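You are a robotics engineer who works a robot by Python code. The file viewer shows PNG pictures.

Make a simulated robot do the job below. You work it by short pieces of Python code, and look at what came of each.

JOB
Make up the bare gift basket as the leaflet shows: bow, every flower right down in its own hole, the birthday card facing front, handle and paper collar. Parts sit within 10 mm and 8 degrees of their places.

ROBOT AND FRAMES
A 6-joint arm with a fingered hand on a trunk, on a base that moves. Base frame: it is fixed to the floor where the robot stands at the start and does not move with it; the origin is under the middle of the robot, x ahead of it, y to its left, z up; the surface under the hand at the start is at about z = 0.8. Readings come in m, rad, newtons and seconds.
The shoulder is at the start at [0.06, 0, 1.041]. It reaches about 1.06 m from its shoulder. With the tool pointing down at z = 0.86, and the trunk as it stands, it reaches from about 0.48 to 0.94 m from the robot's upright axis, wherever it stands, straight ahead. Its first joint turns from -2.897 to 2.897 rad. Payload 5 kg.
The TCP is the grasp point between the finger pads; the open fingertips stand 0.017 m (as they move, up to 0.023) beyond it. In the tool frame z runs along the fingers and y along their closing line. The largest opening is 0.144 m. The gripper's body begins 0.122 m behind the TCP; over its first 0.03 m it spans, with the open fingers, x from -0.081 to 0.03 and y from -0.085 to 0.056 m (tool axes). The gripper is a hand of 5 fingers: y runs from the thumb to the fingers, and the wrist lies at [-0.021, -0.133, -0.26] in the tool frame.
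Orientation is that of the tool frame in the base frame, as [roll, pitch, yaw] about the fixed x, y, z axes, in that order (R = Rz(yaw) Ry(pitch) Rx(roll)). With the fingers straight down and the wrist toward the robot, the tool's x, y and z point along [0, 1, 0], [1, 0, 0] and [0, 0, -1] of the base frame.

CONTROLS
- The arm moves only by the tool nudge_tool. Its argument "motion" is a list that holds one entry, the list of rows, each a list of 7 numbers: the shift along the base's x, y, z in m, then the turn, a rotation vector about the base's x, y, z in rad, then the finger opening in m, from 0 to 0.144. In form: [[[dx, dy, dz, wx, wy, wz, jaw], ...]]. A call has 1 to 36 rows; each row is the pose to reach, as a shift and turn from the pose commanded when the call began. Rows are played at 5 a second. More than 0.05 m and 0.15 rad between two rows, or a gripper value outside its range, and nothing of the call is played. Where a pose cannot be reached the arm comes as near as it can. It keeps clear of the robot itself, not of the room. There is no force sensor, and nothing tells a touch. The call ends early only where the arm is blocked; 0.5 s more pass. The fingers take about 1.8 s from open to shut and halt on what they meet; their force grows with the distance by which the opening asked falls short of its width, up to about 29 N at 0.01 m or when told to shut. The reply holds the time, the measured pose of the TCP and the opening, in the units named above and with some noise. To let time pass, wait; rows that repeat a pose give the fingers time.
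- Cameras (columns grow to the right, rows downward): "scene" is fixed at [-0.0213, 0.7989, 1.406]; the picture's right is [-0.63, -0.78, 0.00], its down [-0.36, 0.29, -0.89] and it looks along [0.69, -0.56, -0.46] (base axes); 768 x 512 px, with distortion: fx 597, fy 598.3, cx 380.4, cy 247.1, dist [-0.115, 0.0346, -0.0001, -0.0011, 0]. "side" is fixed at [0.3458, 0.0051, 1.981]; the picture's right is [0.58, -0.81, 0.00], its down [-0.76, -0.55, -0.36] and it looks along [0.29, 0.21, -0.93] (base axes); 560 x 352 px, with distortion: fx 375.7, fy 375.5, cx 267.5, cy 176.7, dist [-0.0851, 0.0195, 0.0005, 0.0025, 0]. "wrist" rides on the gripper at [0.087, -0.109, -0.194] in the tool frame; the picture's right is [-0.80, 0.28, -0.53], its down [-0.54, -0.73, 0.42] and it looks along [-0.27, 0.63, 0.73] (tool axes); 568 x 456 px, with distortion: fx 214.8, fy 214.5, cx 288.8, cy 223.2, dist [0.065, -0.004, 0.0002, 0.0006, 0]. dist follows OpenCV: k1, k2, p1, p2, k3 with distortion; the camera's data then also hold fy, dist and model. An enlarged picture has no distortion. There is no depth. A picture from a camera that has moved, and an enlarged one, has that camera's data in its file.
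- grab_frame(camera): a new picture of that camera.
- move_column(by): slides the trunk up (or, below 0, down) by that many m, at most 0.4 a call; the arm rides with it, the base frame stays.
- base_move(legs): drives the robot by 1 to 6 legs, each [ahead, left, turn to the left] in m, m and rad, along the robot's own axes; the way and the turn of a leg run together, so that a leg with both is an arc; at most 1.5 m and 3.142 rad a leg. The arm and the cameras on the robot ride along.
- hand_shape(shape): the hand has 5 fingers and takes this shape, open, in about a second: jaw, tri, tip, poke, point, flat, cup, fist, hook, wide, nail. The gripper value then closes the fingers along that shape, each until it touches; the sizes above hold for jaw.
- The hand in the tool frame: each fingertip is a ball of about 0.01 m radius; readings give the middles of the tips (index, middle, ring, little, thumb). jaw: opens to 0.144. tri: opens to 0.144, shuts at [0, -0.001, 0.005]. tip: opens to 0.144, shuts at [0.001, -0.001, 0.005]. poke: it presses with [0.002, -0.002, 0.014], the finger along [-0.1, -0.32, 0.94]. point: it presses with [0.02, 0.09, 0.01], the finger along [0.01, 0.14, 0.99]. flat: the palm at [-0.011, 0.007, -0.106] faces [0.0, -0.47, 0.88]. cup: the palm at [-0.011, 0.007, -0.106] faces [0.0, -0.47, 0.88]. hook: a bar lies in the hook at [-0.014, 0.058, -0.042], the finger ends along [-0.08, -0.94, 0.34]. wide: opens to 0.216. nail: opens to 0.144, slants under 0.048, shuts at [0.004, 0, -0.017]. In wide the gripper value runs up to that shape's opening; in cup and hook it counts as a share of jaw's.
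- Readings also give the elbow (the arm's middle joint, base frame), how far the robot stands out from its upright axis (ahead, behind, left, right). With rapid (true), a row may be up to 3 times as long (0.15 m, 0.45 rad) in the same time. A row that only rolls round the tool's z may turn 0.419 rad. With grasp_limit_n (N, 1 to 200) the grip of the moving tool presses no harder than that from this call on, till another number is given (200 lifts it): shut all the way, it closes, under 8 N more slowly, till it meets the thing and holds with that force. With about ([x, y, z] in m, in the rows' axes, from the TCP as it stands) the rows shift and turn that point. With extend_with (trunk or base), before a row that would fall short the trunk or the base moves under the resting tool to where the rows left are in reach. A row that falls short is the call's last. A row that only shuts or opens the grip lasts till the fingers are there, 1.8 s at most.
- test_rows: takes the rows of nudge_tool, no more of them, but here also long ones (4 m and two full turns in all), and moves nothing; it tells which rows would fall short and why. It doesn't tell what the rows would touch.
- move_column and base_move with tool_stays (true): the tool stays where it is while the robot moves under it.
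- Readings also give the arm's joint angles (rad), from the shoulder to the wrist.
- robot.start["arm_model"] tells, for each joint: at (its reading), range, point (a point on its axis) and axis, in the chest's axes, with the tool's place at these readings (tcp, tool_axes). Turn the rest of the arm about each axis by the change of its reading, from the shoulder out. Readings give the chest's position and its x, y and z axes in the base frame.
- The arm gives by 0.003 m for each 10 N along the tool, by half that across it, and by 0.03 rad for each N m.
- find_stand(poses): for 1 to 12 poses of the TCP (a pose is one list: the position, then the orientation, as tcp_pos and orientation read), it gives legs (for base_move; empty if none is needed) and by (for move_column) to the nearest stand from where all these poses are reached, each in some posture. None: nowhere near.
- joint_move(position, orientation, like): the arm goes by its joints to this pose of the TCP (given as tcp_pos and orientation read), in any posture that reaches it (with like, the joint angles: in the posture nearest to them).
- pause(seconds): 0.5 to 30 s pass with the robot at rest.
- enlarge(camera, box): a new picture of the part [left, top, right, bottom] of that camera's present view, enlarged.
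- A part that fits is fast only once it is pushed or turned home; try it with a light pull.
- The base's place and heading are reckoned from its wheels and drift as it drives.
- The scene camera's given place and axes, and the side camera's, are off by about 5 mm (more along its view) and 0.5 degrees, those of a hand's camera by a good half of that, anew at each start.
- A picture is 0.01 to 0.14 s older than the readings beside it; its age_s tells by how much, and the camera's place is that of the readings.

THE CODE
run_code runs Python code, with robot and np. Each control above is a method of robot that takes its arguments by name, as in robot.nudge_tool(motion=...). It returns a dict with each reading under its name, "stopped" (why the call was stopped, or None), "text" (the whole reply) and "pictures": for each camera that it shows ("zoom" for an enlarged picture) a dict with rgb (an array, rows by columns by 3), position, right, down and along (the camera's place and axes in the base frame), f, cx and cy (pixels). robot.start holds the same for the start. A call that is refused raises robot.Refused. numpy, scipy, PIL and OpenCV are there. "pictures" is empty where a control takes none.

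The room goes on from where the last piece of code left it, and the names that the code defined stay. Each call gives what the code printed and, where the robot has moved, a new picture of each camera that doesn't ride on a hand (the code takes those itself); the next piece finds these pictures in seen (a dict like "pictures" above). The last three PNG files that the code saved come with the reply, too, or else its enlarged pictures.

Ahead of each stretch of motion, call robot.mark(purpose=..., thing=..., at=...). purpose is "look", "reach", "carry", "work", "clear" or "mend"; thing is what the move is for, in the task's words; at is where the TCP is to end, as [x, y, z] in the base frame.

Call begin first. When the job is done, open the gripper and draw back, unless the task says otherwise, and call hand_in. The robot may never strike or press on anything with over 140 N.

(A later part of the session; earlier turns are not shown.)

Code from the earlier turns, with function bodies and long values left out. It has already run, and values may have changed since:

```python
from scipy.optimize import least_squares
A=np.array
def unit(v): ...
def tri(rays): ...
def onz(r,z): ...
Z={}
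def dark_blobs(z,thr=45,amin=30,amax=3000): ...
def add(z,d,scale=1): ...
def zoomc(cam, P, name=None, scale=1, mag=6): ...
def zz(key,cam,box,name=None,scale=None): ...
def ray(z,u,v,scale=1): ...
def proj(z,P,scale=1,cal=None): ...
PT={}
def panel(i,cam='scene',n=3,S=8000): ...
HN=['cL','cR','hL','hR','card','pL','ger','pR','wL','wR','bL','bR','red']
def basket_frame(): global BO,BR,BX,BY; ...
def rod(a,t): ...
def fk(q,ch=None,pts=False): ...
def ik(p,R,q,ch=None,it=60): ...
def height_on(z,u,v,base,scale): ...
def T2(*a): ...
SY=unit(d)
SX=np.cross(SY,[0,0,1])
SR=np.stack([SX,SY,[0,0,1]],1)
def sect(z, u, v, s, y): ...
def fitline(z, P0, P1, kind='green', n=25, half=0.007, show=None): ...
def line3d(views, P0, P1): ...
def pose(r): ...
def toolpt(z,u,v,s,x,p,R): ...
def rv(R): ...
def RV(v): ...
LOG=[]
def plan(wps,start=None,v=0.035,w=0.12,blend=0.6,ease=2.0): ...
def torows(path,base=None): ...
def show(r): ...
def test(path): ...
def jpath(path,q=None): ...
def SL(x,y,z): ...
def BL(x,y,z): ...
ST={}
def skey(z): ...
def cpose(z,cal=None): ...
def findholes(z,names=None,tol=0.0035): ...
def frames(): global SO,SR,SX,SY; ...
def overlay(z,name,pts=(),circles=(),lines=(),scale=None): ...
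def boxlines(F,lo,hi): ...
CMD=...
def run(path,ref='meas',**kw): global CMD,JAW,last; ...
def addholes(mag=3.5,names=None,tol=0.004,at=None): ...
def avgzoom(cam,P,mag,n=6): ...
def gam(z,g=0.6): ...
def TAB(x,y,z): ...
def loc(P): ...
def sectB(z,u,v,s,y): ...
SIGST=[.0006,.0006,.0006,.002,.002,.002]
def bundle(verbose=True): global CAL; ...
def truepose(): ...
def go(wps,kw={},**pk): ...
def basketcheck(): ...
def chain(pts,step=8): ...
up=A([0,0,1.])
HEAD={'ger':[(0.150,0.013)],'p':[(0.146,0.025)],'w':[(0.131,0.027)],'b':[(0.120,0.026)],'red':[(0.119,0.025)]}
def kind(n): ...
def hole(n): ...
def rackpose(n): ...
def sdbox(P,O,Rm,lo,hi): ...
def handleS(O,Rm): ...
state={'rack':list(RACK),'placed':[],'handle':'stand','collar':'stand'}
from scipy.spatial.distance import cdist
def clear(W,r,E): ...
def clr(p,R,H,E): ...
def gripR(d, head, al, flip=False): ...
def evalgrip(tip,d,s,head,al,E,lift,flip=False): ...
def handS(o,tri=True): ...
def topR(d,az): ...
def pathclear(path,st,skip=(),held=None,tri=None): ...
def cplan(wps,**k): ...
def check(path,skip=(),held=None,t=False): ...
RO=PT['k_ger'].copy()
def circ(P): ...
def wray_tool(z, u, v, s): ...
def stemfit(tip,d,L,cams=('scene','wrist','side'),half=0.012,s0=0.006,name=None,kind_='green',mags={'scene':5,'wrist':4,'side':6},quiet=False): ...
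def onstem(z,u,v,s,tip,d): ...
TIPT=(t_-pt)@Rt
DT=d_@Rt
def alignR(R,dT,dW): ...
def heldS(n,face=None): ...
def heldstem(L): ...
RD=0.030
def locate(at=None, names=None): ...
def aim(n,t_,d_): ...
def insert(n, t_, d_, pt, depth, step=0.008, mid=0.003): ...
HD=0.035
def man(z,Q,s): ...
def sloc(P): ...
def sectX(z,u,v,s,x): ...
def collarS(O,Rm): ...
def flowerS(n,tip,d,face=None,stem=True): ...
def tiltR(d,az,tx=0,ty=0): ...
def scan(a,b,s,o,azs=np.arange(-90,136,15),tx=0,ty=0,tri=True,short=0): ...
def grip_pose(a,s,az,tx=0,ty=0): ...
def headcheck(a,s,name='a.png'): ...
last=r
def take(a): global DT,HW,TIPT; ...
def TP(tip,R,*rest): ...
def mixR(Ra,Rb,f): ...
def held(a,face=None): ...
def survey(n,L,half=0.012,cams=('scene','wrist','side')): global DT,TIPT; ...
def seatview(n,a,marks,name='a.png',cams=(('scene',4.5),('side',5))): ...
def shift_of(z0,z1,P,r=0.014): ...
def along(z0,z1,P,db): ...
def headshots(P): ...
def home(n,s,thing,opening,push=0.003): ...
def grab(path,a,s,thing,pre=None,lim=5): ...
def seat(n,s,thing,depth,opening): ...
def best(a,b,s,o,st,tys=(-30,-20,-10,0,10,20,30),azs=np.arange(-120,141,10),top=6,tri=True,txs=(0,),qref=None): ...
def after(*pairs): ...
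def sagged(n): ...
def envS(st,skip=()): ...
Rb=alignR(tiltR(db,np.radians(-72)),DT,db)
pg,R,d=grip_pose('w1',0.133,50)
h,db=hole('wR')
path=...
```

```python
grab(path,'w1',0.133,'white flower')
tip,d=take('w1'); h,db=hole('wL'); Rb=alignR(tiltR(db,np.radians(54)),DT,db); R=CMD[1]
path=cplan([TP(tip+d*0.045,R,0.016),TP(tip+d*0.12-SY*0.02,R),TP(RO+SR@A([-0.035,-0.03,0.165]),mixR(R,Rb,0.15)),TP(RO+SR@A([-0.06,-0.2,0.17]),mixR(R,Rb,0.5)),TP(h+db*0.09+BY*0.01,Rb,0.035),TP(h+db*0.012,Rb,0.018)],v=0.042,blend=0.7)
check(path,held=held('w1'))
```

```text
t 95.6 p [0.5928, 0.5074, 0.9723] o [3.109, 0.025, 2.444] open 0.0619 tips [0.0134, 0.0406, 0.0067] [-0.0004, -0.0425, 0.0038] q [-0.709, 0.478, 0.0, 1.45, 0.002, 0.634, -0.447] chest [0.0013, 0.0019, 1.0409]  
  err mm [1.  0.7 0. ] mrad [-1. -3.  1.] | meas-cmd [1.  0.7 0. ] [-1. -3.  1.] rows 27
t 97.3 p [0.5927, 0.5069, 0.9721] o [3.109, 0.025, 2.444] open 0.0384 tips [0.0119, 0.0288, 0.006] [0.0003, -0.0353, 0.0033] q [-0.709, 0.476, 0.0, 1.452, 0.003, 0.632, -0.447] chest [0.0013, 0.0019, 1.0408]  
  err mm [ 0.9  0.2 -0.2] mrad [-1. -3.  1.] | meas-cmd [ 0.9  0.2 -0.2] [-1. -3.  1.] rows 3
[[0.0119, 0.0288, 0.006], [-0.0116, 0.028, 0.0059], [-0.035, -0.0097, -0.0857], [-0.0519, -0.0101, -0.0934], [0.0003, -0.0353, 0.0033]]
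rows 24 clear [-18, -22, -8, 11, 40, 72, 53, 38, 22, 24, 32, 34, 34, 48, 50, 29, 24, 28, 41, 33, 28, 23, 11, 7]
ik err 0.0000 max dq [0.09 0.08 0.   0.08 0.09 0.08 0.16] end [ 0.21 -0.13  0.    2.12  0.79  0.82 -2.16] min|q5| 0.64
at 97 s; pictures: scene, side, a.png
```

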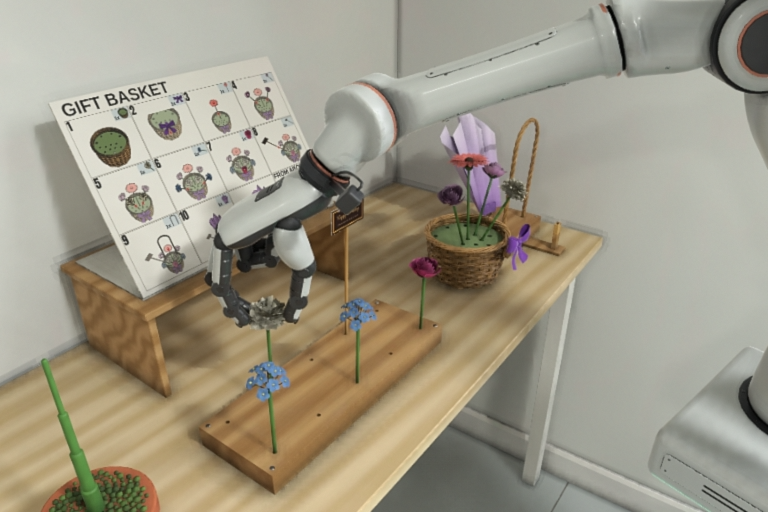

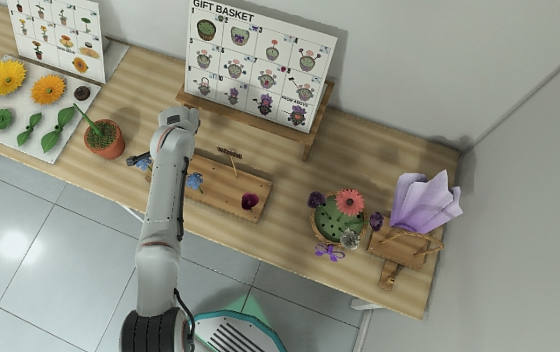

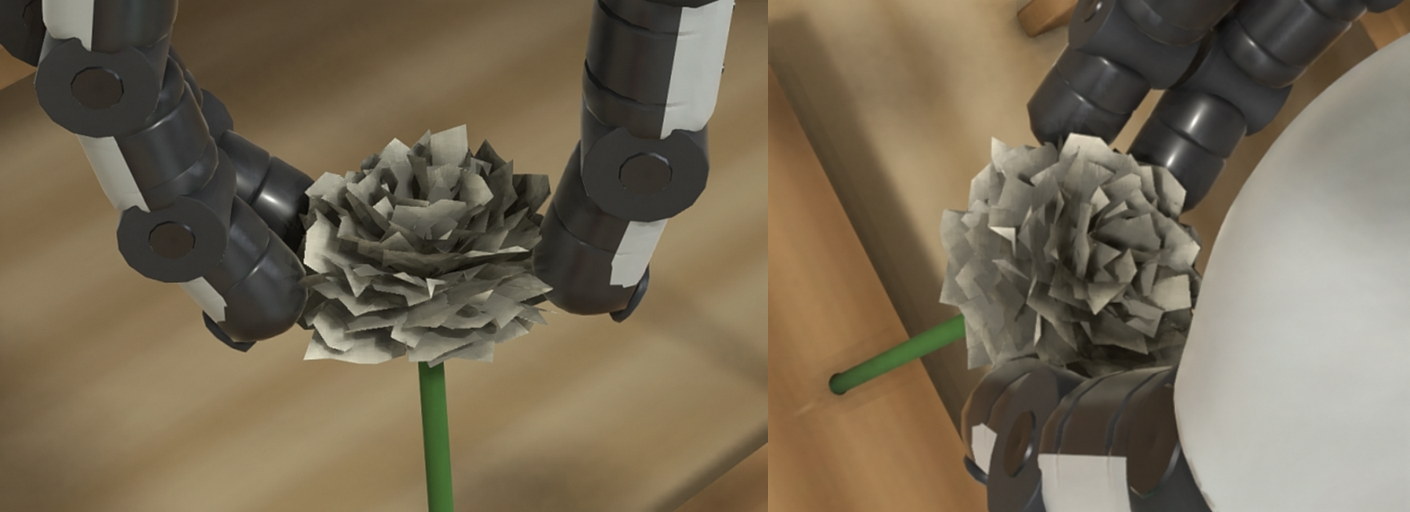

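```python
robot.mark(purpose='carry',thing='white flower',at=(h-db*HD-Rb@TIPT).tolist())
run(path,ref='cmd')
t_,d_,pt,Rt=survey('wL',0.125)
```

```text
t 102.6 p [0.5978, 0.0205, 1.0431] o [2.961, 0.383, 2.478] open 0.0385 tips [0.0128, 0.0265, 0.0049] [0.0002, -0.0341, 0.0052] q [0.208, -0.133, 0.0, 2.122, 0.789, 0.824, -2.149] chest [0.0009, 0.0009, 1.0401]  
  err mm [-0.9 -0.4  1.5] mrad [ 1.  3. -0.] | meas-cmd [-0.9 -0.4  1.5] [ 1.  3. -0.] rows 24
holes ['hL', 'card', 'bL', 'bR', 'red'] [ 0.3044 -0.082   0.    ]
true-cmd [-0.8 -0.3  1.2] [ 1.5  3.7 -0.2]
stem pts [('scene', 48), ('wrist', 34)] rms mm 0.09
tip above hole 13.4 mm, off [-0.9  2.3 -0.8] angle 1.1 deg
in hand: tip [  2.4   0.7 170. ] was [  0.5  -0.5 170. ]
at 103 s; pictures: scene, side, a.png
```

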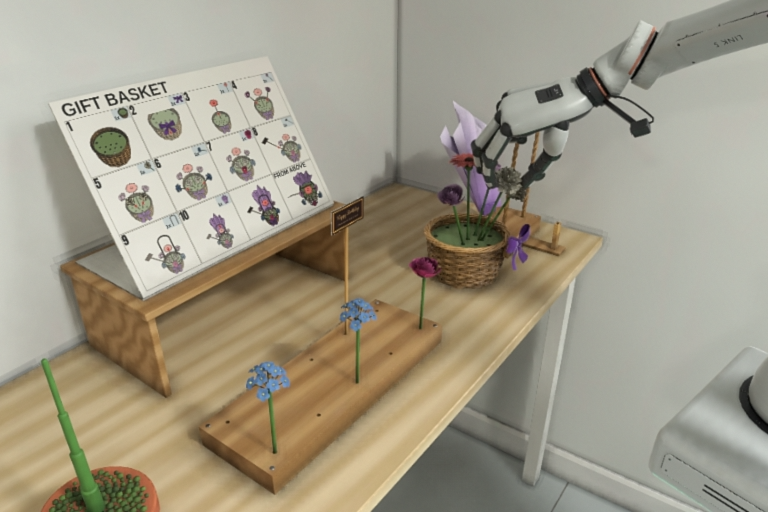

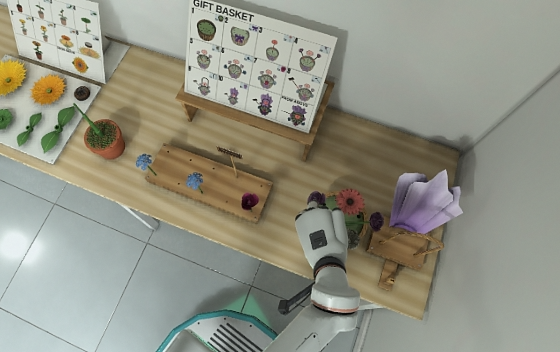

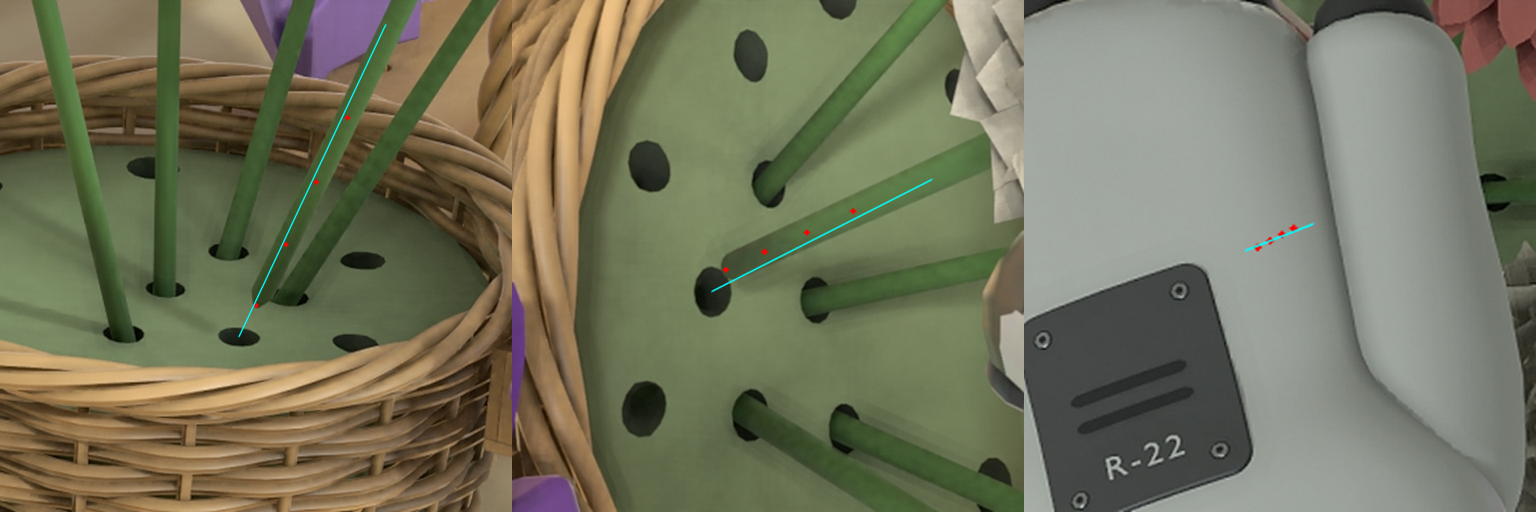

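```python
seat('wL',0.133,'white flower',0.0395,0.052)
seatview('wL','w1',[0.120,0.150],cams=(('scene',4.5),('wrist',3)))
```

```text
clear [34, 31, 29, 27, 25, 24, 19, 13, 11]
t 104.6 p [0.621, 0.0182, 0.9955] o [2.974, 0.4, 2.478] open 0.038 tips [0.0128, 0.0265, 0.0049] [0.0002, -0.0341, 0.0052] q [0.19, -0.024, 0.0, 2.129, 0.935, 0.723, -2.276] chest [0.0009, 0.0008, 1.0401]  
  err mm [-0.6  0.4  1.6] mrad [-0. -2.  3.] | meas-cmd [-0.6  0.4  1.6] [-0. -2.  3.] rows 9
slip in hand mm 0.7 (0.92)
[[0.0128, 0.0265, 0.0049], [-0.0117, 0.0272, 0.0062], [-0.0356, -0.0064, -0.0907], [-0.0518, -0.0095, -0.0993], [0.0002, -0.0341, 0.0052]]
scene 3 [ 0.15 -0.2   0.  ]
side 0
at 105 s; pictures: scene, side, a.png
```

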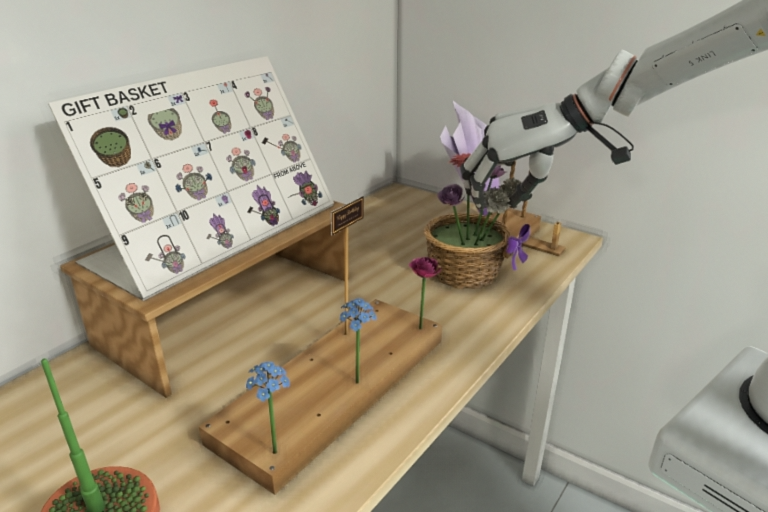

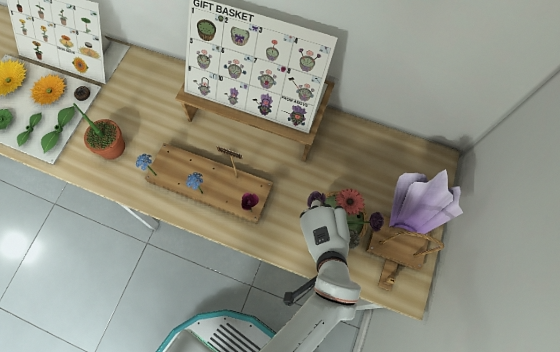

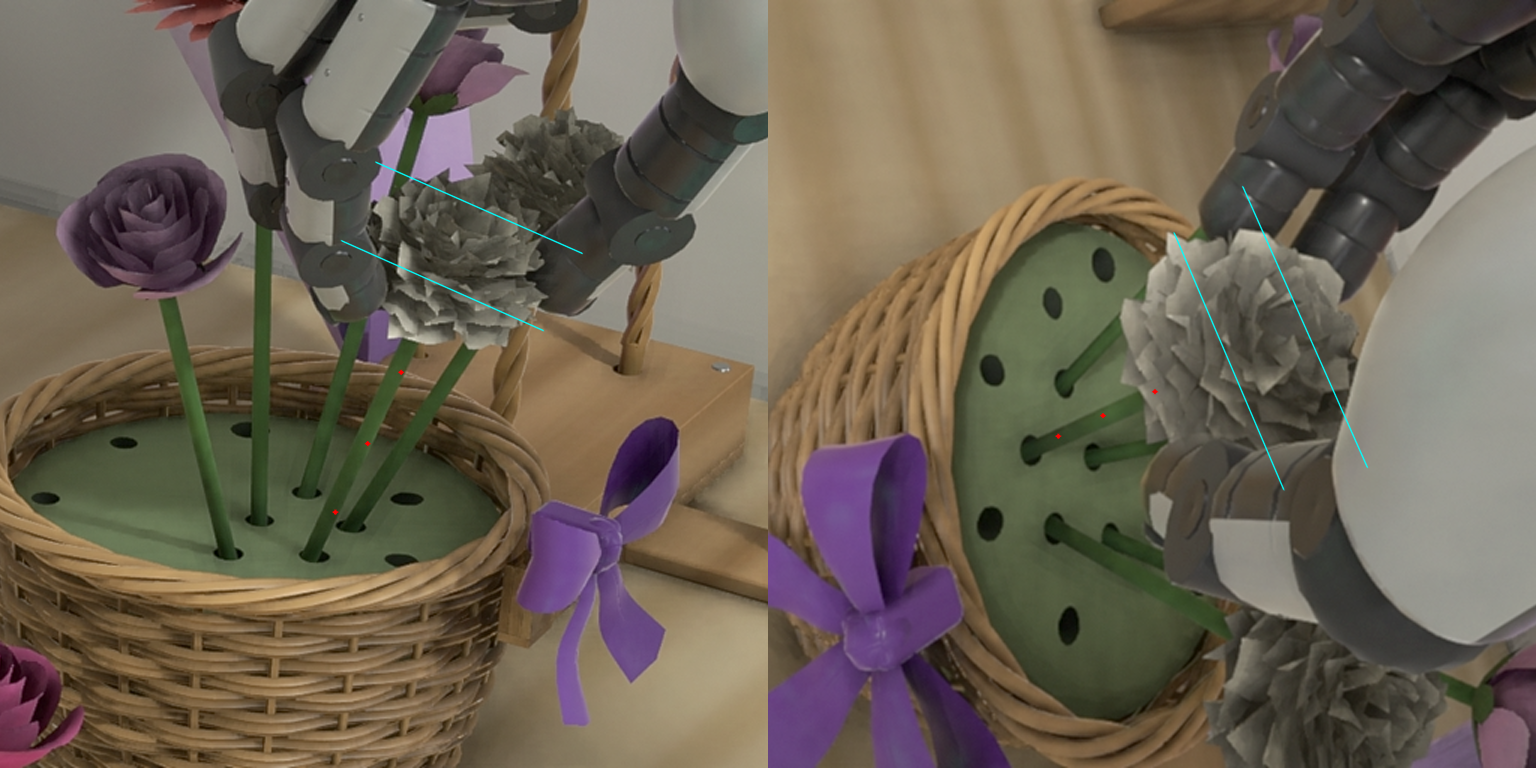

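```python
home('wL',0.133,'white flower',0.052,push=0)
tip,d=rackpose('b2'); z=zoomc('scene',tip+d*0.155,mag=11)
overlay(z,'a.png',pts=[tip+d*(RD+s) for s in np.arange(0.10,0.151,0.01)],circles=[(tip+d*(RD+0.120),0.026)],scale=1)
# floret centres from the first side and scene pictures
for a,b in [((707,463),(308,101)),((686,505),(354,243)),((742,521),(433,226)),((716,564),(0,0)),((646,528),(276,317)),((655,462),(257,201)),((654,423),(171,235)),((751,443),(365,141))]:
    P,e=T2((Z['si_r1'],*a,2),(Z['sc_r2'],*b,1.5)); q=P-tip; print(round(q@d*1000-30,1),round(np.linalg.norm(q-(q@d)*d)*1000,1),e)
best('b2','bR',0.124,0.056,state,tys=(-20,-10,0,10,20),top=6); best('b1','bL',0.124,0.056,after(('b2','bR')),tys=(-20,-10,0,10,20),top=12)
```

```text
t 106.3 p [0.6209, 0.0173, 0.9951] o [2.974, 0.4, 2.478] open 0.0525 tips [0.0112, 0.0354, 0.0058] [0.0005, -0.039, 0.0048] q [0.192, -0.023, 0.0, 2.131, 0.939, 0.723, -2.279] chest [0.001, 0.0008, 1.0401]  
  err mm [-0.7 -0.5  1.2] mrad [-0. -2.  3.] | meas-cmd [-0.7 -0.5  1.2] [-0. -2.  3.] rows 1
moved in all (mm) [(-10.07, 0.37), (1.61, 0.99)]
scene 2 [ 0.33 -0.05  0.  ]
side 0 
142.2 1.9 0.6
124.6 10.6 4.4
121.1 16.1 9.8
144.3 10.9 73.9
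115.9 19.5 7.2
133.2 13.4 0.5
126.1 21.9 0.5
132.6 10.9 14.2
b2 -> bR ['wR', 'wL']
   clear 13 tx 0 ty 20 az -20 rack 43@-30 [ 0.66  0.41  0.    1.98  1.24  1.18 -1.38] 
   clear 12 tx 0 ty 10 az -30 rack 38@-30 [ 0.58  0.26  0.    2.02  1.16  0.86 -1.02] 
   clear 12 tx 0 ty 20 az -30 rack 43@-30 [ 0.63  0.33  0.    2.04  1.3   1.02 -1.19] 
   clear 11 tx 0 ty 10 az -20 rack 38@-30 [ 0.61  0.32  0.    1.98  1.18  1.   -1.28] 
   clear 11 tx 0 ty 20 az -10 rack 43@-30 [ 0.68  0.49  0.    1.89  1.16  1.34 -1.56] 
   clear 11 tx 0 ty 0 az -30 rack 35@-10 [ 0.51  0.21  0.    1.99  0.95  0.72 -0.8 ] 
b1 -> bL ['wR', 'wL', 'bR']
   clear 14 tx 0 ty -20 az 50 rack 112@0 [-0.38 -0.1   0.    2.53  0.82 -0.62 -1.51] 
   clear 13 tx 0 ty -10 az 50 rack 113@10 [-0.29 -0.14  0.    2.46  0.77 -0.32 -1.58] 
   clear 12 tx 0 ty 0 az 50 rack 114@90 [-0.21 -0.15  0.    2.37  0.96 -0.03 -1.87] 
   clear 12 tx 0 ty -20 az 60 rack 112@0 [-0.31 -0.14  0.    2.51  0.57 -0.42 -1.56] 
   clear 12 tx 0 ty -10 az 60 rack 113@10 [-0.24 -0.15  0.    2.42  0.56 -0.12 -1.64] 
   clear 12 tx 0 ty 0 az 60 rack 114@90 [-0.18 -0.13  0.    2.31  0.44  0.15 -1.59] 
   clear 12 tx 0 ty 10 az 60 rack 113@40 [-0.11 -0.07  0.    2.19  0.42  0.41 -1.64] 
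   clear 12 tx 0 ty 10 az 50 rack 113@40 [-0.12 -0.11  0.    2.27  0.63  0.25 -1.62] 
   clear 9 tx 0 ty -20 az 40 rack 112@0 [-0.45 -0.05  0.    2.52  1.02 -0.82 -1.4 ] 
   clear 8 tx 0 ty 20 az 50 rack 110@10 [-0.04 -0.05  0.    2.16  0.6   0.5  -1.66] 
   clear 8 tx 0 ty 20 az 60 rack 110@10 [-0.05  0.01  0.    2.06  0.39  0.65 -1.66] 
   clear 8 tx 0 ty -10 az 40 rack 113@10 [-0.35 -0.12  0.    2.48  0.93 -0.51 -1.46]
at 106 s; pictures: scene, side, a.png
```

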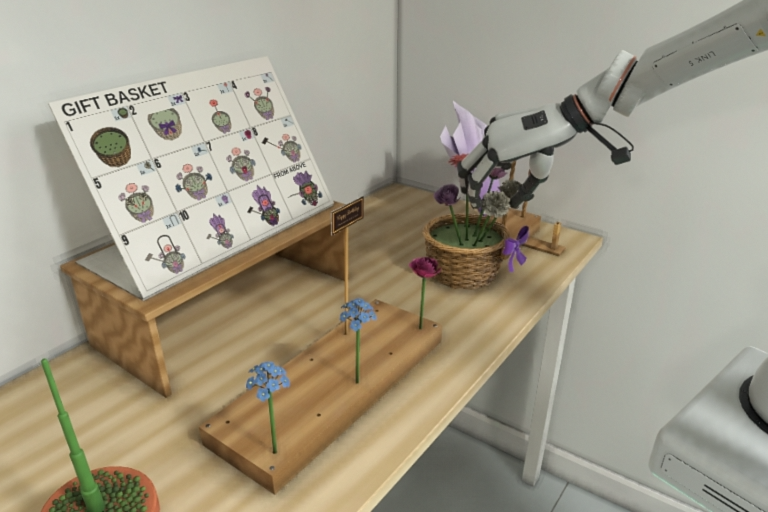

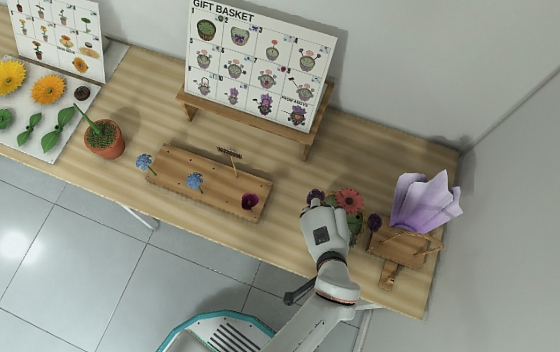

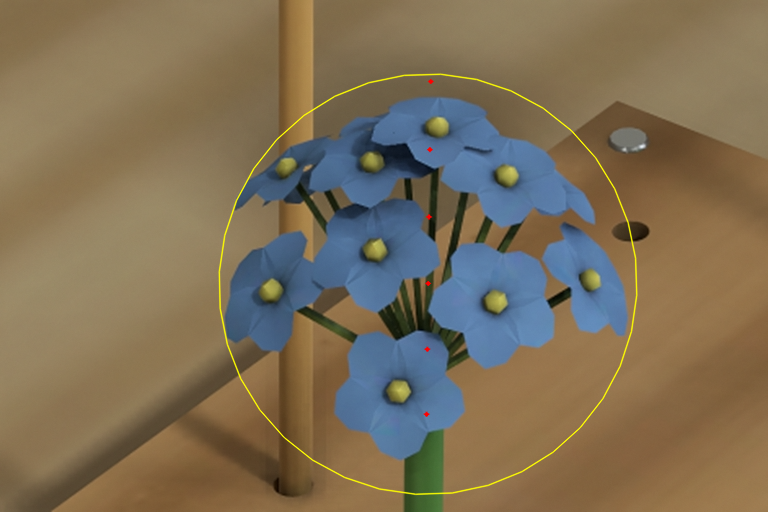

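```python
z=zoomc('scene',BO+up*0.06,mag=3.6); overlay(gam(z,0.8),'a.png',pts=[PT[n] for n in HN],scale=1.6)
z=zoomc('wrist',BO+up*0.05,mag=2.6); overlay(gam(z,0.8),'b.png',pts=[PT[n] for n in HN],scale=2)
z=zoomc('side',BO+up*0.08,mag=4.5); overlay(gam(z,0.8),'c.png',pts=[PT[n] for n in HN],scale=2)
print(last['fingertips'])
```

```text
[[0.0112, 0.0354, 0.0058], [-0.0129, 0.0377, 0.0049], [-0.0351, -0.0117, -0.0796], [-0.052, -0.0105, -0.091], [0.0005, -0.039, 0.0048]]
at 106 s; pictures: a.png, b.png, c.png
```

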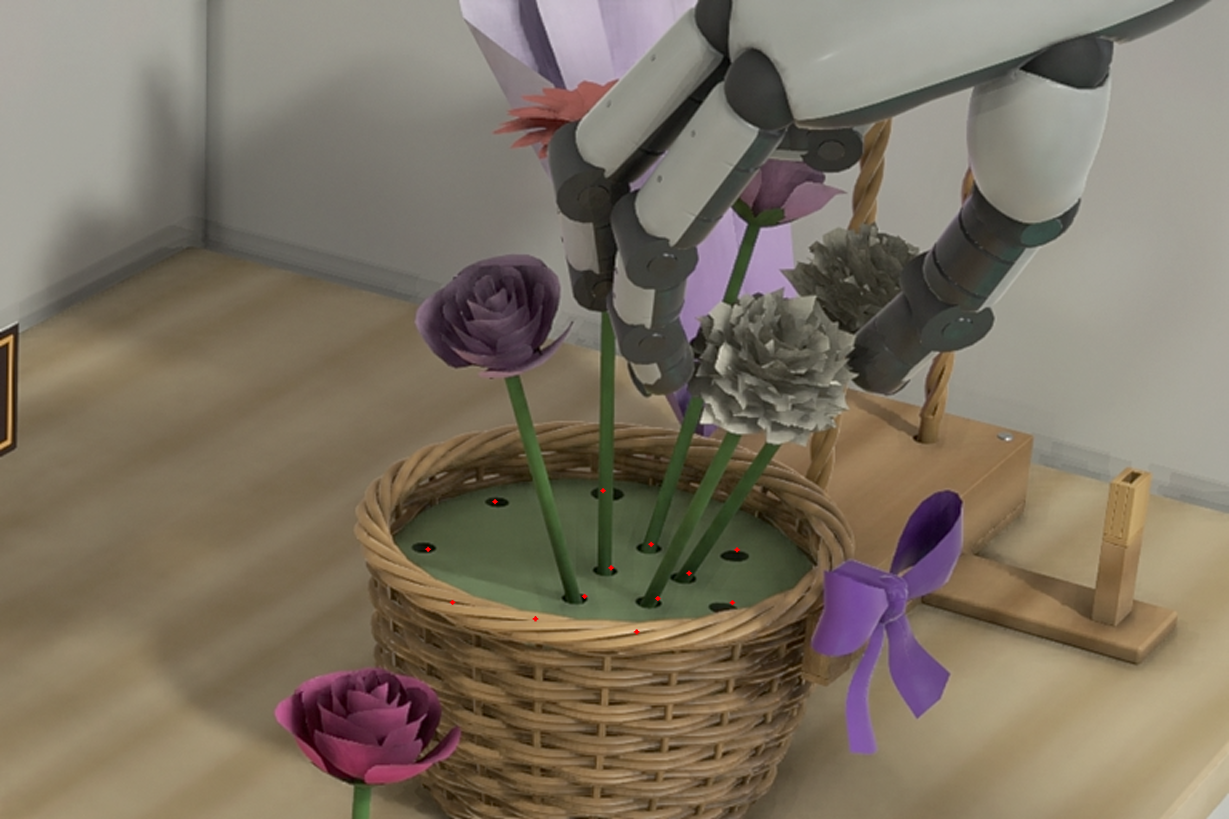

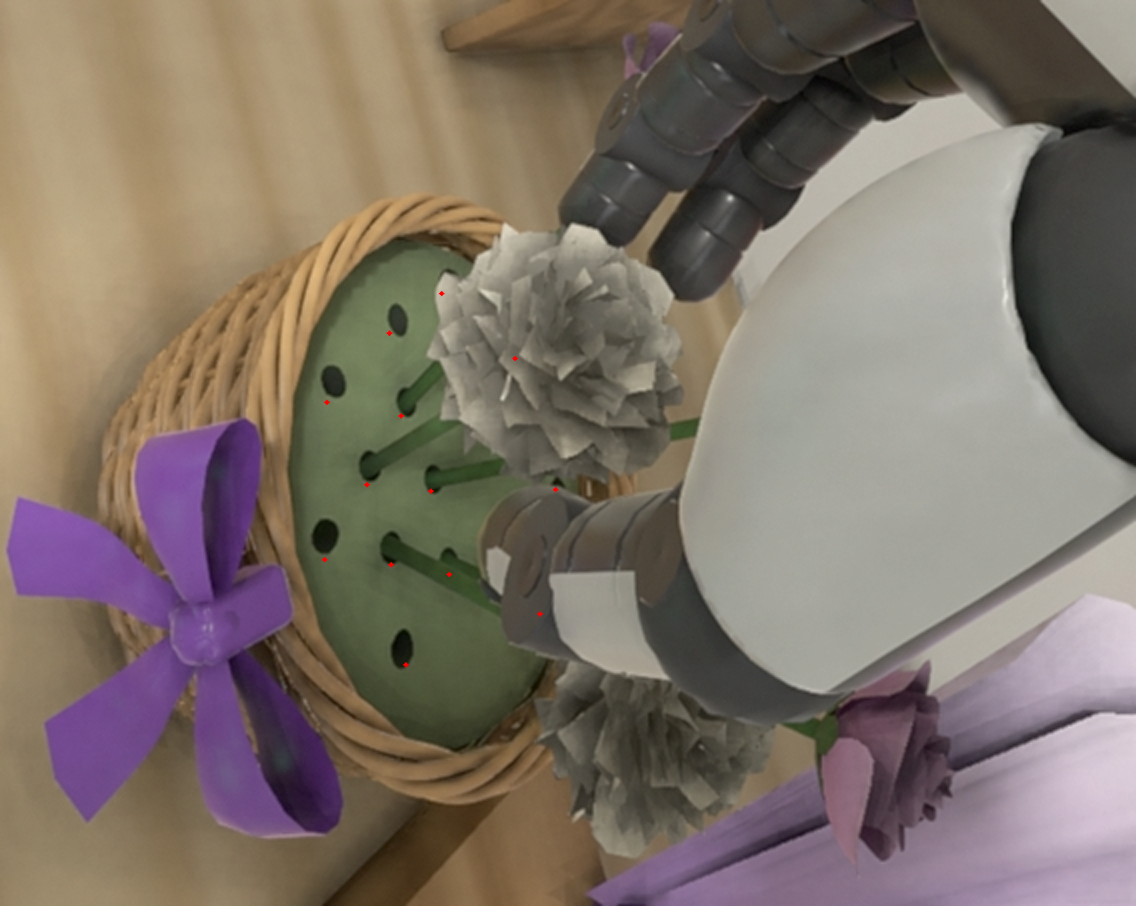

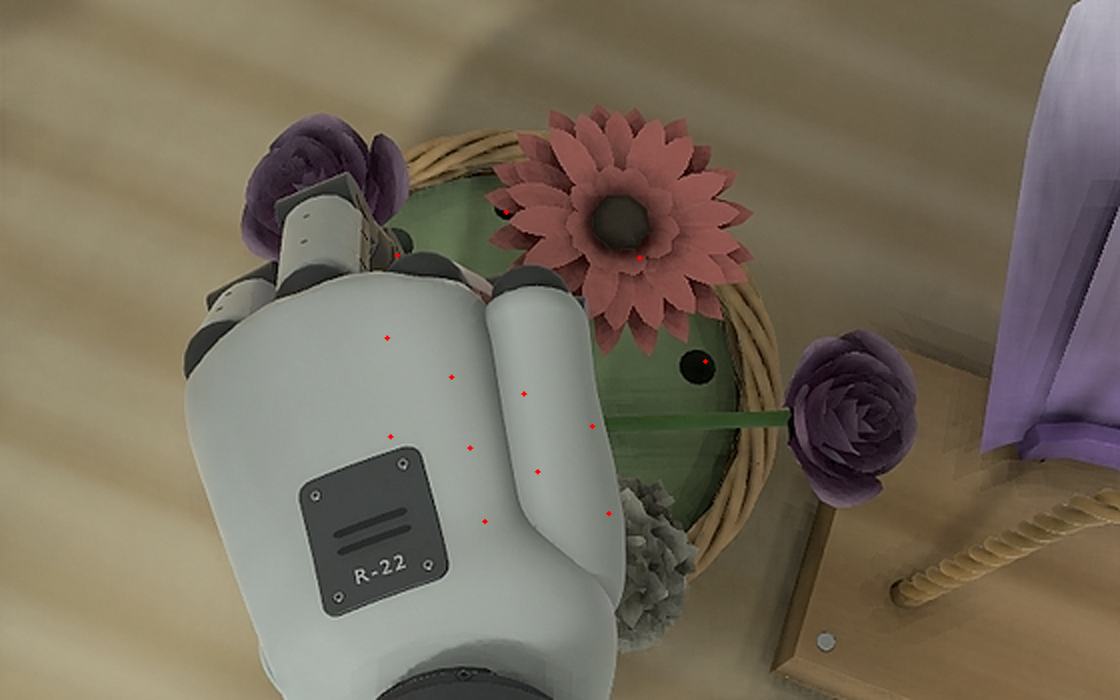

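```python
HL={n:(PT[n]-BO)@BR for n in HN}; BO0,BR0=BO.copy(),BR.copy()
def setbasket(O,Rm):
    global BO,BR,BX,BY
    BO,BR=O,Rm; BX,BY=Rm[:,0],Rm[:,1]
    for n in HN: PT[n]=O+Rm@HL[n]
def track(cams=('scene','side','wrist'),full=False,tol=0.006,verbose=True):
    zs={c:zoomc(c,BO,mag={'scene':6,'side':6,'wrist':3.5}[c]) for c in cams}; key=skey(zs['wrist']) if 'wrist' in zs else None
    free=[n for n in HN if n not in state['placed'] and not(n[0]=='h' and state['handle']!='stand') and not(n in('cL','cR') and state['collar']!='stand')]
    for it in range(2):
        ob=[(n,z,v[0]) for z in zs.values() for n,v in findholes(z,free,tol if it==0 else 0.002).items()]
        O0,R0=BO.copy(),BR.copy(); s0=ST.get(key,np.zeros(6)).copy()
        def f(x):
            if key: ST[key]=x[6:]
            Rm=RV(x[3:6])@R0
            r=[(proj(z,O0+x[:3]+Rm@HL[n])-uv)/0.4 for n,z,uv in ob]
            return np.r_[np.ravel(r),x[:6]/A([.004,.004,.003 if full else 1e-5,.03 if full else 1e-5,.03 if full else 1e-5,.05]),x[6:]/SIGST]
        s=least_squares(f,np.r_[np.zeros(6),s0],loss='soft_l1',f_scale=2,x_scale=.001); f(s.x); setbasket(O0+s.x[:3],RV(s.x[3:6])@R0)
    if verbose: print('track',[(z['cam'][:2],n) for n,z,_ in ob],'rms %.2f'%(0.4*np.sqrt(np.mean(s.fun[:-12]**2))),'| basket from start: mm',np.round((BO-BO0)@BR0*1000,1),'deg',np.round(np.degrees(rv(BR@BR0.T))@BR0,2))
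track(full=True)
pt,Rt=truepose()
z=zoomc('scene',pt,mag=5); H=handS(0.0525); Z['sx']=z
tp,dp=sagged('pL')
overlay(gam(z,0.8),'a.png',circles=[(pt+Rt@s[:3],s[3]) for s in H[:52:2]]+[(tp+dp*0.176,0.025)],scale=1.5)
z=zoomc('side',pt,mag=5); Z['sy']=z
overlay(gam(z,0.8),'b.png',circles=[(pt+Rt@s[:3],s[3]) for s in H[:52:2]]+[(tp+dp*0.176,0.025)],scale=2)
for n in state['placed']:
    S=flowerS(n,*sagged(n)); D=cdist(pt+H[:,:3]@Rt.T,S[:,:3])-H[:,3:]-S[:,3]; i=np.unravel_index(D.argmin(),D.shape); print(n,round(D.min()*1000,1),H[i[0]]*1000)
```

```text
track [('sc', 'cL'), ('sc', 'cR'), ('sc', 'bR'), ('wr', 'card'), ('wr', 'bL'), ('wr', 'bR'), ('wr', 'red')] rms 0.06 | basket from start: mm [0.5 3.3 0. ] deg [ 0.06  0.05 -3.22]
ger 11.0 [-40.   38.  -48.   12.5]
pR 84.0 [-58.   -2.  -55.   11.5]
pL 15.5 [-14.8     39.2833  -6.      11.    ]
wR 10.6 [  0.   -37.25   7.    11.  ]
wL -3.9 [10.   36.25  8.   10.  ]
at 106 s; pictures: a.png, b.png
```

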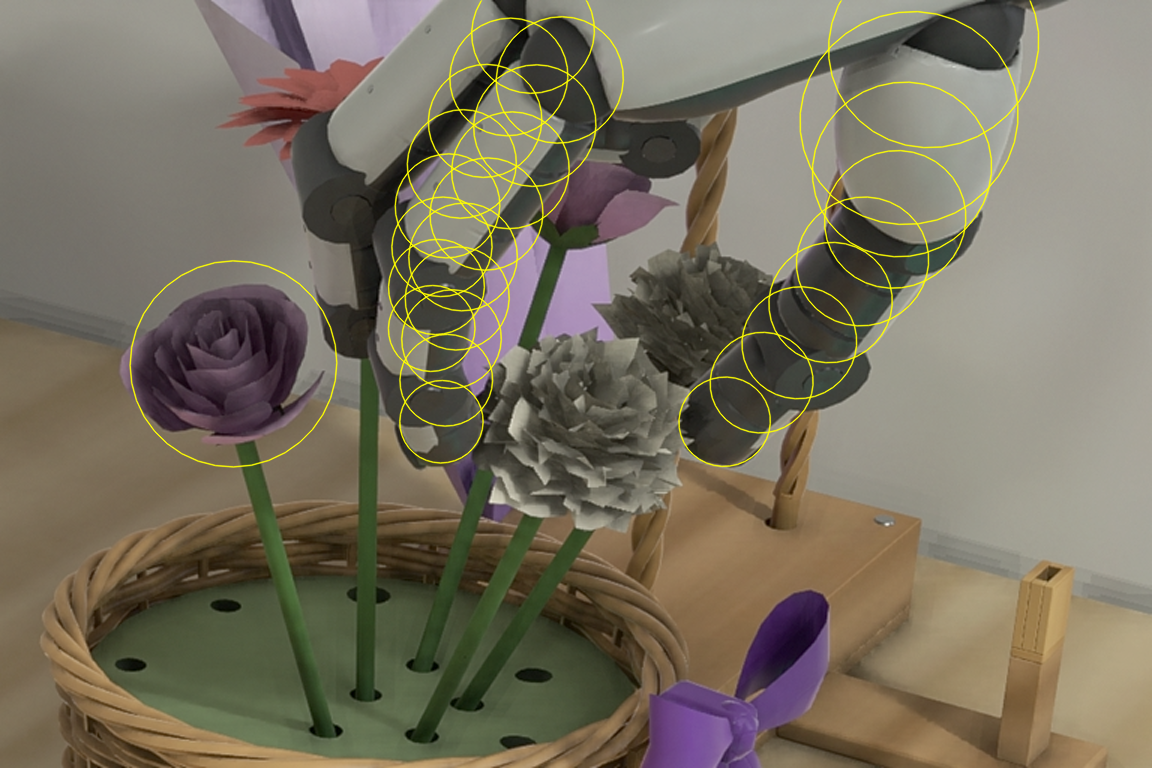

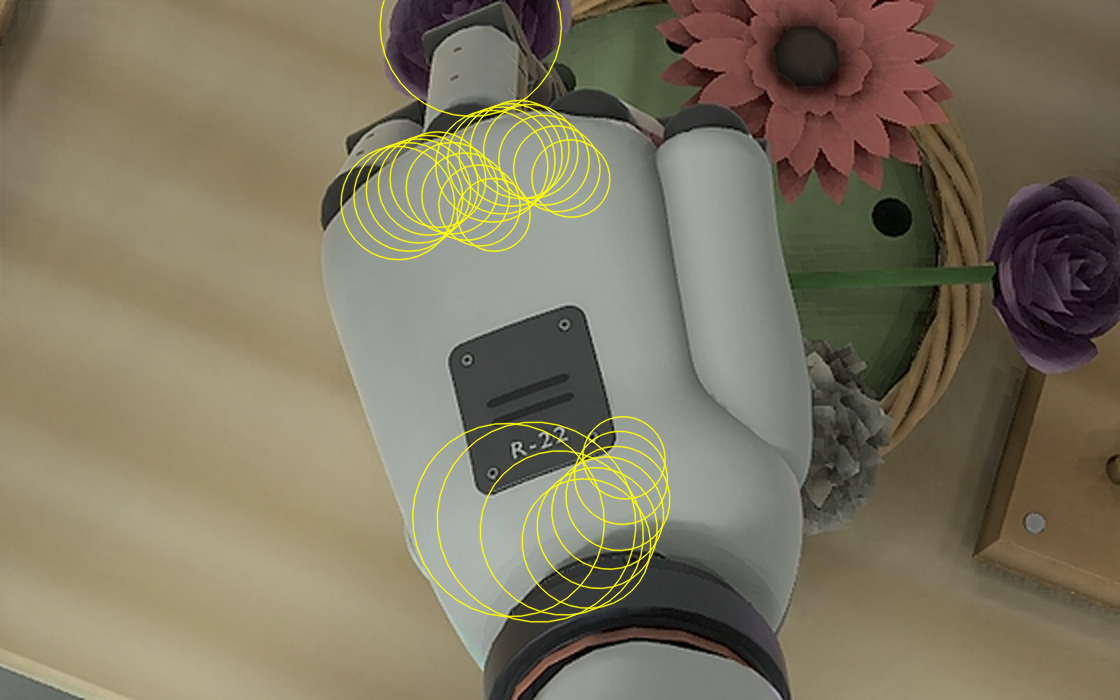

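```python
print('open 52'); 
for n,q,x in [('mPIP',(350,212),-.001),('mDIP',(350,333),-.001),('iPIP',(452,283),.023),('iDIP',(440,385),.023),('tIP',(825,382),.012),('ringDIP',(658,148),-.024)]: print(n,toolpt(Z['sx'],*q,1.5,x,pt,Rt))
P,e=T2((Z['sx'],335,200,1.5),(Z['sy'],478,45,2)); print('mPIP tri',(P-pt)@Rt*1000,e)
i=[k for k,(pa,r) in enumerate(LOG) if abs(r['clock']-32.2)<0.05][0]; p8,R8=pose(LOG[i][1]); print('open 65')
for n,q,x in [('mPIP',(185,178),-.001),('mDIP',(268,362),-.001),('iPIP',(280,240),.023),('iDIP',(328,405),.023),('tIP',(918,297),.012),('tMCP',(948,75),.014),('rPIP',(436,90),-.025),('rDIP',(632,35),-.025)]: print(n,toolpt(Z['s8'],*q,1.5,x,p8,R8))
i=[k for k,(pa,r) in enumerate(LOG) if abs(r['clock']-19.2)<0.05][0]; p7,R7=pose(LOG[i][1]); print('open 137')
for n,q,x in [('mPIP',(292,203),-.001),('mDIP',(290,328),-.001),('iPIP',(384,257),.023),('iDIP',(358,360),.023),('tIP',(860,295),.012),('rPIP',(478,183),-.025),('rDIP',(602,168),-.025)]: print(n,toolpt(Z['s7'],*q,1.5,x,p7,R7))
```

```text
open 52
mPIP [ -1.      73.2778 -45.8273]
mDIP [-1.     62.3037 -7.3525]
iPIP [ 23.      52.5069 -49.2651]
iDIP [ 23.      45.4995 -16.5487]
tIP [ 12.     -50.6284 -21.2491]
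ringDIP [-24.      -2.0743 -56.8066]
mPIP tri [-11.3123  75.5444 -40.2841] 2.7
open 65
mPIP [ -1.      75.8573 -46.8917]
mDIP [-1.     63.7452 -7.7036]
iPIP [ 23.      58.5764 -46.0981]
iDIP [ 23.      52.318  -11.8114]
tIP [ 12.     -55.9954 -21.7397]
tMCP [ 14.     -61.15   -68.3768]
rPIP [-25.      30.4871 -50.52  ]
rDIP [-25.      -6.2092 -60.1884]
open 137
mPIP [ -1.      88.5907 -56.27  ]
mDIP [ -1.      92.6606 -15.4471]
iPIP [ 23.      62.0638 -48.9774]
iDIP [ 23.      71.8305 -16.0455]
tIP [ 12.     -77.7836 -24.7582]
rPIP [-25.      35.0905 -49.9603]
rDIP [-25.      -2.5542 -53.4734]
at 106 s; pictures: none, as the robot has not moved
```

```python
def handS(o,tri=True):
    o=o*1000; S=[]
    if tri:
        S+=chain([(12,o/2+10.5,8,10.5),(12,min(25+0.41*o,73),-13,13),(12,47+0.15*o,-47,13.5),(10,42,-102,14)])
        S+=chain([(-12,o/2+11,8,11),(-12,41+0.37*o,-7,13),(-12,65+0.17*o,-45,13.5),(-14,44,-104,14)])
    else:
        S+=chain([(1,o/2+10,8,10.5),(2,24+0.36*o,-12,13),(5,41+0.15*o,-45,13.5),(10,42,-102,14)])
        S+=chain([(-14,42,-105,13),(-15,43,-44,13),(-14,4,-43,12.5),(-13,-5,-60,10)])
    S+=chain([(0,-o/2-11,7,11.5),(0,-32-0.36*o,-21.5,14),(3,-48-o*.15,-67,17),(6,-42,-100,24),(8,-37,-134,22)])
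    S+=chain([(-38,40,-108,13),(-38,33,-50,13),(-37,-3,-55,12.5),(-35,-10,-80,10)])
    S+=chain([(-62,30,-112,14),(-62,28,-56,13),(-57,-4,-58,12.5),(-52,-12,-88,10)])
    for x0,x1 in [(8,0),(-25,-21),(-60,-45)]: S+=chain([(x0,25,-115,21),(x1,-65,-172,23)])
    S+=chain([(-21,-80,-190,42),(-21,-133,-260,48)])
    S+=chain([(0,-95,-200,15),(90,-119,-203,14)])+[A([90,-119,-203,22.])]
    return A(S)/1000
_f2=flowerS
def flowerS(n,tip,d,face=None,stem=True):
    S=_f2(n,tip,d,face,stem); k=kind(n)
    if k in('p','red','w','b'):
        e1=unit(np.cross(d,[1,0,0.01])); e2=np.cross(d,e1); c=HEAD[k][0][0]; rr,hh={'p':(0.020,0.011),'red':(0.020,0.011),'w':(0.018,0.011),'b':(0.018,0.012)}[k]
        S=np.r_[S,[np.r_[tip+d*(RD+c+s)+rr*(e1*np.cos(t)+e2*np.sin(t)),0.005] for s in(-hh,hh) for t in np.arange(14)*np.pi/7]]
    return S
HEAD['b']=[(0.123,0.026)]
h,db=hole('wL'); H=handS(0.0525); E=envS(state,skip=('wL',))
print([round(clr(CMD[0]+db*x,CMD[1],H,E)*1000,1) for x in np.arange(0,0.07,0.005)])
qn=A([0.1,0.1,0,2.0,0.3,0.8,-0.8])
best('b2','bR',0.126,0.054,state,tys=(-20,-10,0,10,20),top=6); best('b1','bL',0.126,0.054,after(('b2','bR')),tys=(-20,-10,0,10,20),top=8)
best('red','red',0.117,0.054,after(('b2','bR'),('b1','bL')),tys=(-20,-10,0,10,20,30),top=8)
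```

```text
[np.float64(-6.7), np.float64(-4.5), np.float64(-3.0), np.float64(-0.1), np.float64(3.6), np.float64(7.7), np.float64(12.1), np.float64(16.5), np.float64(20.7), np.float64(25.1), np.float64(27.5), np.float64(29.9), np.float64(32.7), np.float64(35.9), np.float64(39.3)]
b2 -> bR ['wR', 'wL']
   clear 12 tx 0 ty 20 az -30 rack 36@-30 [ 0.63  0.3   0.    2.1   1.36  1.02 -1.27] 
   clear 12 tx 0 ty 10 az -30 rack 30@-30 [ 0.58  0.23  0.    2.08  1.24  0.84 -1.1 ] 
   clear 11 tx 0 ty 0 az -30 rack 27@90 [ 0.51  0.17  0.    2.05  1.04  0.69 -0.88] 
   clear 8 tx 0 ty -10 az -30 rack 39@90 [ 0.43  0.14  0.    2.01  0.73  0.57 -0.57] 
   clear 8 tx 0 ty -10 az -40 rack 39@90 [ 0.4   0.14  0.    1.96  0.43  0.6  -0.14] 
   clear 8 tx 0 ty 0 az -40 rack 27@90 [ 0.47  0.15  0.    2.03  0.84  0.61 -0.48] 
b1 -> bL ['wR', 'wL', 'bR']
   clear 16 tx 0 ty -20 az 50 rack 113@0 [-0.42 -0.08  0.    2.48 -2.49  0.61  1.17] 
   clear 16 tx 0 ty -10 az 50 rack 115@10 [-0.34 -0.12  0.    2.41 -2.24  0.32  1.12] 
   clear 15 tx 0 ty 0 az 50 rack 115@90 [-0.25 -0.12  0.    2.33 -1.16  0.1   0.2 ] 
   clear 15 tx 0 ty 10 az 50 rack 114@30 [-0.16 -0.09  0.    2.23  0.29  0.26 -1.26] 
   clear 13 tx 0 ty 20 az 50 rack 112@0 [-0.08 -0.03  0.    2.12  0.44  0.5  -1.47] 
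   clear 12 tx 0 ty -20 az 40 rack 113@0 [-0.49 -0.03  0.    2.48 -2.43  0.81  1.2 ] 
   clear 10 tx 0 ty -10 az 40 rack 115@10 [-0.39 -0.1   0.    2.43 -2.29  0.52  1.25] 
   clear 10 tx 0 ty -20 az 60 rack 113@0 [-0.35 -0.12  0.    2.47 -2.55  0.4   1.16] 
red -> red ['wR', 'wL', 'bR', 'bL']
   clear 5 tx 0 ty -20 az 110 rack 39@80 [ 0.49  0.09  0.    2.2   0.82  1.44 -3.  ] UNREACH
   clear 5 tx 0 ty -10 az 110 rack 43@-30 [ 0.45  0.1   0.    2.11  0.68  1.4  -3.  ] UNREACH
   clear 5 tx 0 ty 30 az -80 rack 41@-30 [ 0.32 -1.47  0.    2.57  2.86 -0.02 -1.68] UNREACH
   clear 5 tx 0 ty 10 az 110 rack 55@-30 [ 0.34  0.2   0.    1.88  0.36  1.46 -3.  ] UNREACH
   clear 4 tx 0 ty 0 az 110 rack 64@-30 [ 0.39  0.14  0.    2.    0.53  1.4  -3.  ] UNREACH
   clear 4 tx 0 ty 0 az -90 rack 64@-30 [-0.22 -0.11  0.    2.35 -1.3   0.84  2.57] 
   clear 4 tx 0 ty 10 az -90 rack 55@-30 [-0.25 -0.13  0.    2.47  1.95 -0.81  0.29] 
   clear 4 tx 0 ty 20 az -90 rack 47@-30 [-0.28 -0.1   0.    2.56  1.65 -0.88  0.76]
at 106 s; pictures: none, as the robot has not moved
```

```python
scan('b2','bR',0.126,0.056,azs=np.arange(-45,61,10))
pg,R,d=grip_pose('b2',0.126,5); HW=0
path=cplan([(CMD[0]+db*0.06,None,0.052,0.015),(A([0.52,0.15,1.09]),mixR(CMD[1],R,0.5),0.058),(pg+d*0.09-SY*0.03-SX*0.01,R,0.062),(pg+d*0.045,R,0.062,0.03),(pg,R,0.060,0.018)],v=0.042)
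check(path,skip=('b2','wL'))
```

```text
az       -45  -35  -25  -15   -5    5   15   25   35   45   55 tilt 0 0
b2  rack   31   26   20   10    5    9   18   28   19   13   13
bR  bask    5   11    7    0   -4   -7   -6   -6  -10  -20  -36
   q5     0.6  0.6  0.7  0.9  1.0  1.2  1.3  1.4  1.6  1.7  1.9
rows 20 clear [-4, -3, 5, 17, 29, 40, 55, 78, 103, 96, 77, 51, 37, 25, 13, 7, 6, 8, 9, 11]
ik err 0.0000 max dq [0.13 0.09 0.   0.08 0.3  0.08 0.45] end [-0.84  0.2   0.    1.86 -0.95  0.8   1.05] min|q5| 0.59
at 106 s; pictures: none, as the robot has not moved
```

```python
pg,R,d=grip_pose('b2',0.126,25); HW=0
path=cplan([(CMD[0]+db*0.06,None,0.052,0.015),(A([0.53,0.15,1.10]),mixR(CMD[1],R,0.5),0.058,0.032),(pg+d*0.10-SY*0.03-SX*0.015,R,0.062,0.036),(pg+d*0.045,R,0.062,0.03),(pg,R,0.060,0.018)],v=0.042)
check(path,skip=('b2','wL'))
grab(path,'b2',0.126,'blue flower')
track(cams=('scene','side'))
```

```text
rows 22 clear [-4, -3, 5, 17, 29, 39, 51, 70, 92, 113, 100, 74, 55, 45, 35, 25, 22, 23, 27, 30, 29, 28]
ik err 0.0000 max dq [0.1  0.06 0.   0.05 0.15 0.05 0.25] end [-0.75  0.16  0.    1.92 -0.61  0.53  0.54] min|q5| 0.53
t 111.1 p [0.5275, 0.4017, 0.966] o [3.102, 0.01, 2.008] open 0.0594 tips [0.0118, 0.0402, 0.006] [0.0005, -0.0407, 0.0051] q [-0.75, 0.154, 0.0, 1.918, -0.607, 0.527, 0.539] chest [0.001, 0.001, 1.0415]  
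  err mm [0.8 0.6 0.8] mrad [-2. -3.  1.] | meas-cmd [0.8 0.6 0.8] [-2. -3.  1.] rows 22
t 112.6 p [0.5275, 0.4016, 0.9663] o [3.102, 0.01, 2.008] open 0.0445 tips [0.0129, 0.0303, 0.0051] [0.0003, -0.0329, 0.004] q [-0.75, 0.154, 0.0, 1.918, -0.609, 0.527, 0.541] chest [0.001, 0.001, 1.0415]  
  err mm [0.8 0.5 1.1] mrad [-2. -3.  1.] | meas-cmd [0.8 0.5 1.1] [-2. -3.  1.] rows 3
[[0.0129, 0.0303, 0.0051], [-0.0119, 0.0321, 0.0051], [-0.0348, -0.0105, -0.0858], [-0.0517, -0.0102, -0.0949], [0.0003, -0.0329, 0.004]]
track [('sc', 'cL'), ('sc', 'cR'), ('sc', 'bR'), ('si', 'card')] rms 0.09 | basket from start: mm [0.4 3.6 0. ] deg [ 0.06  0.05 -3.17]
at 113 s; pictures: scene, side, a.png
```

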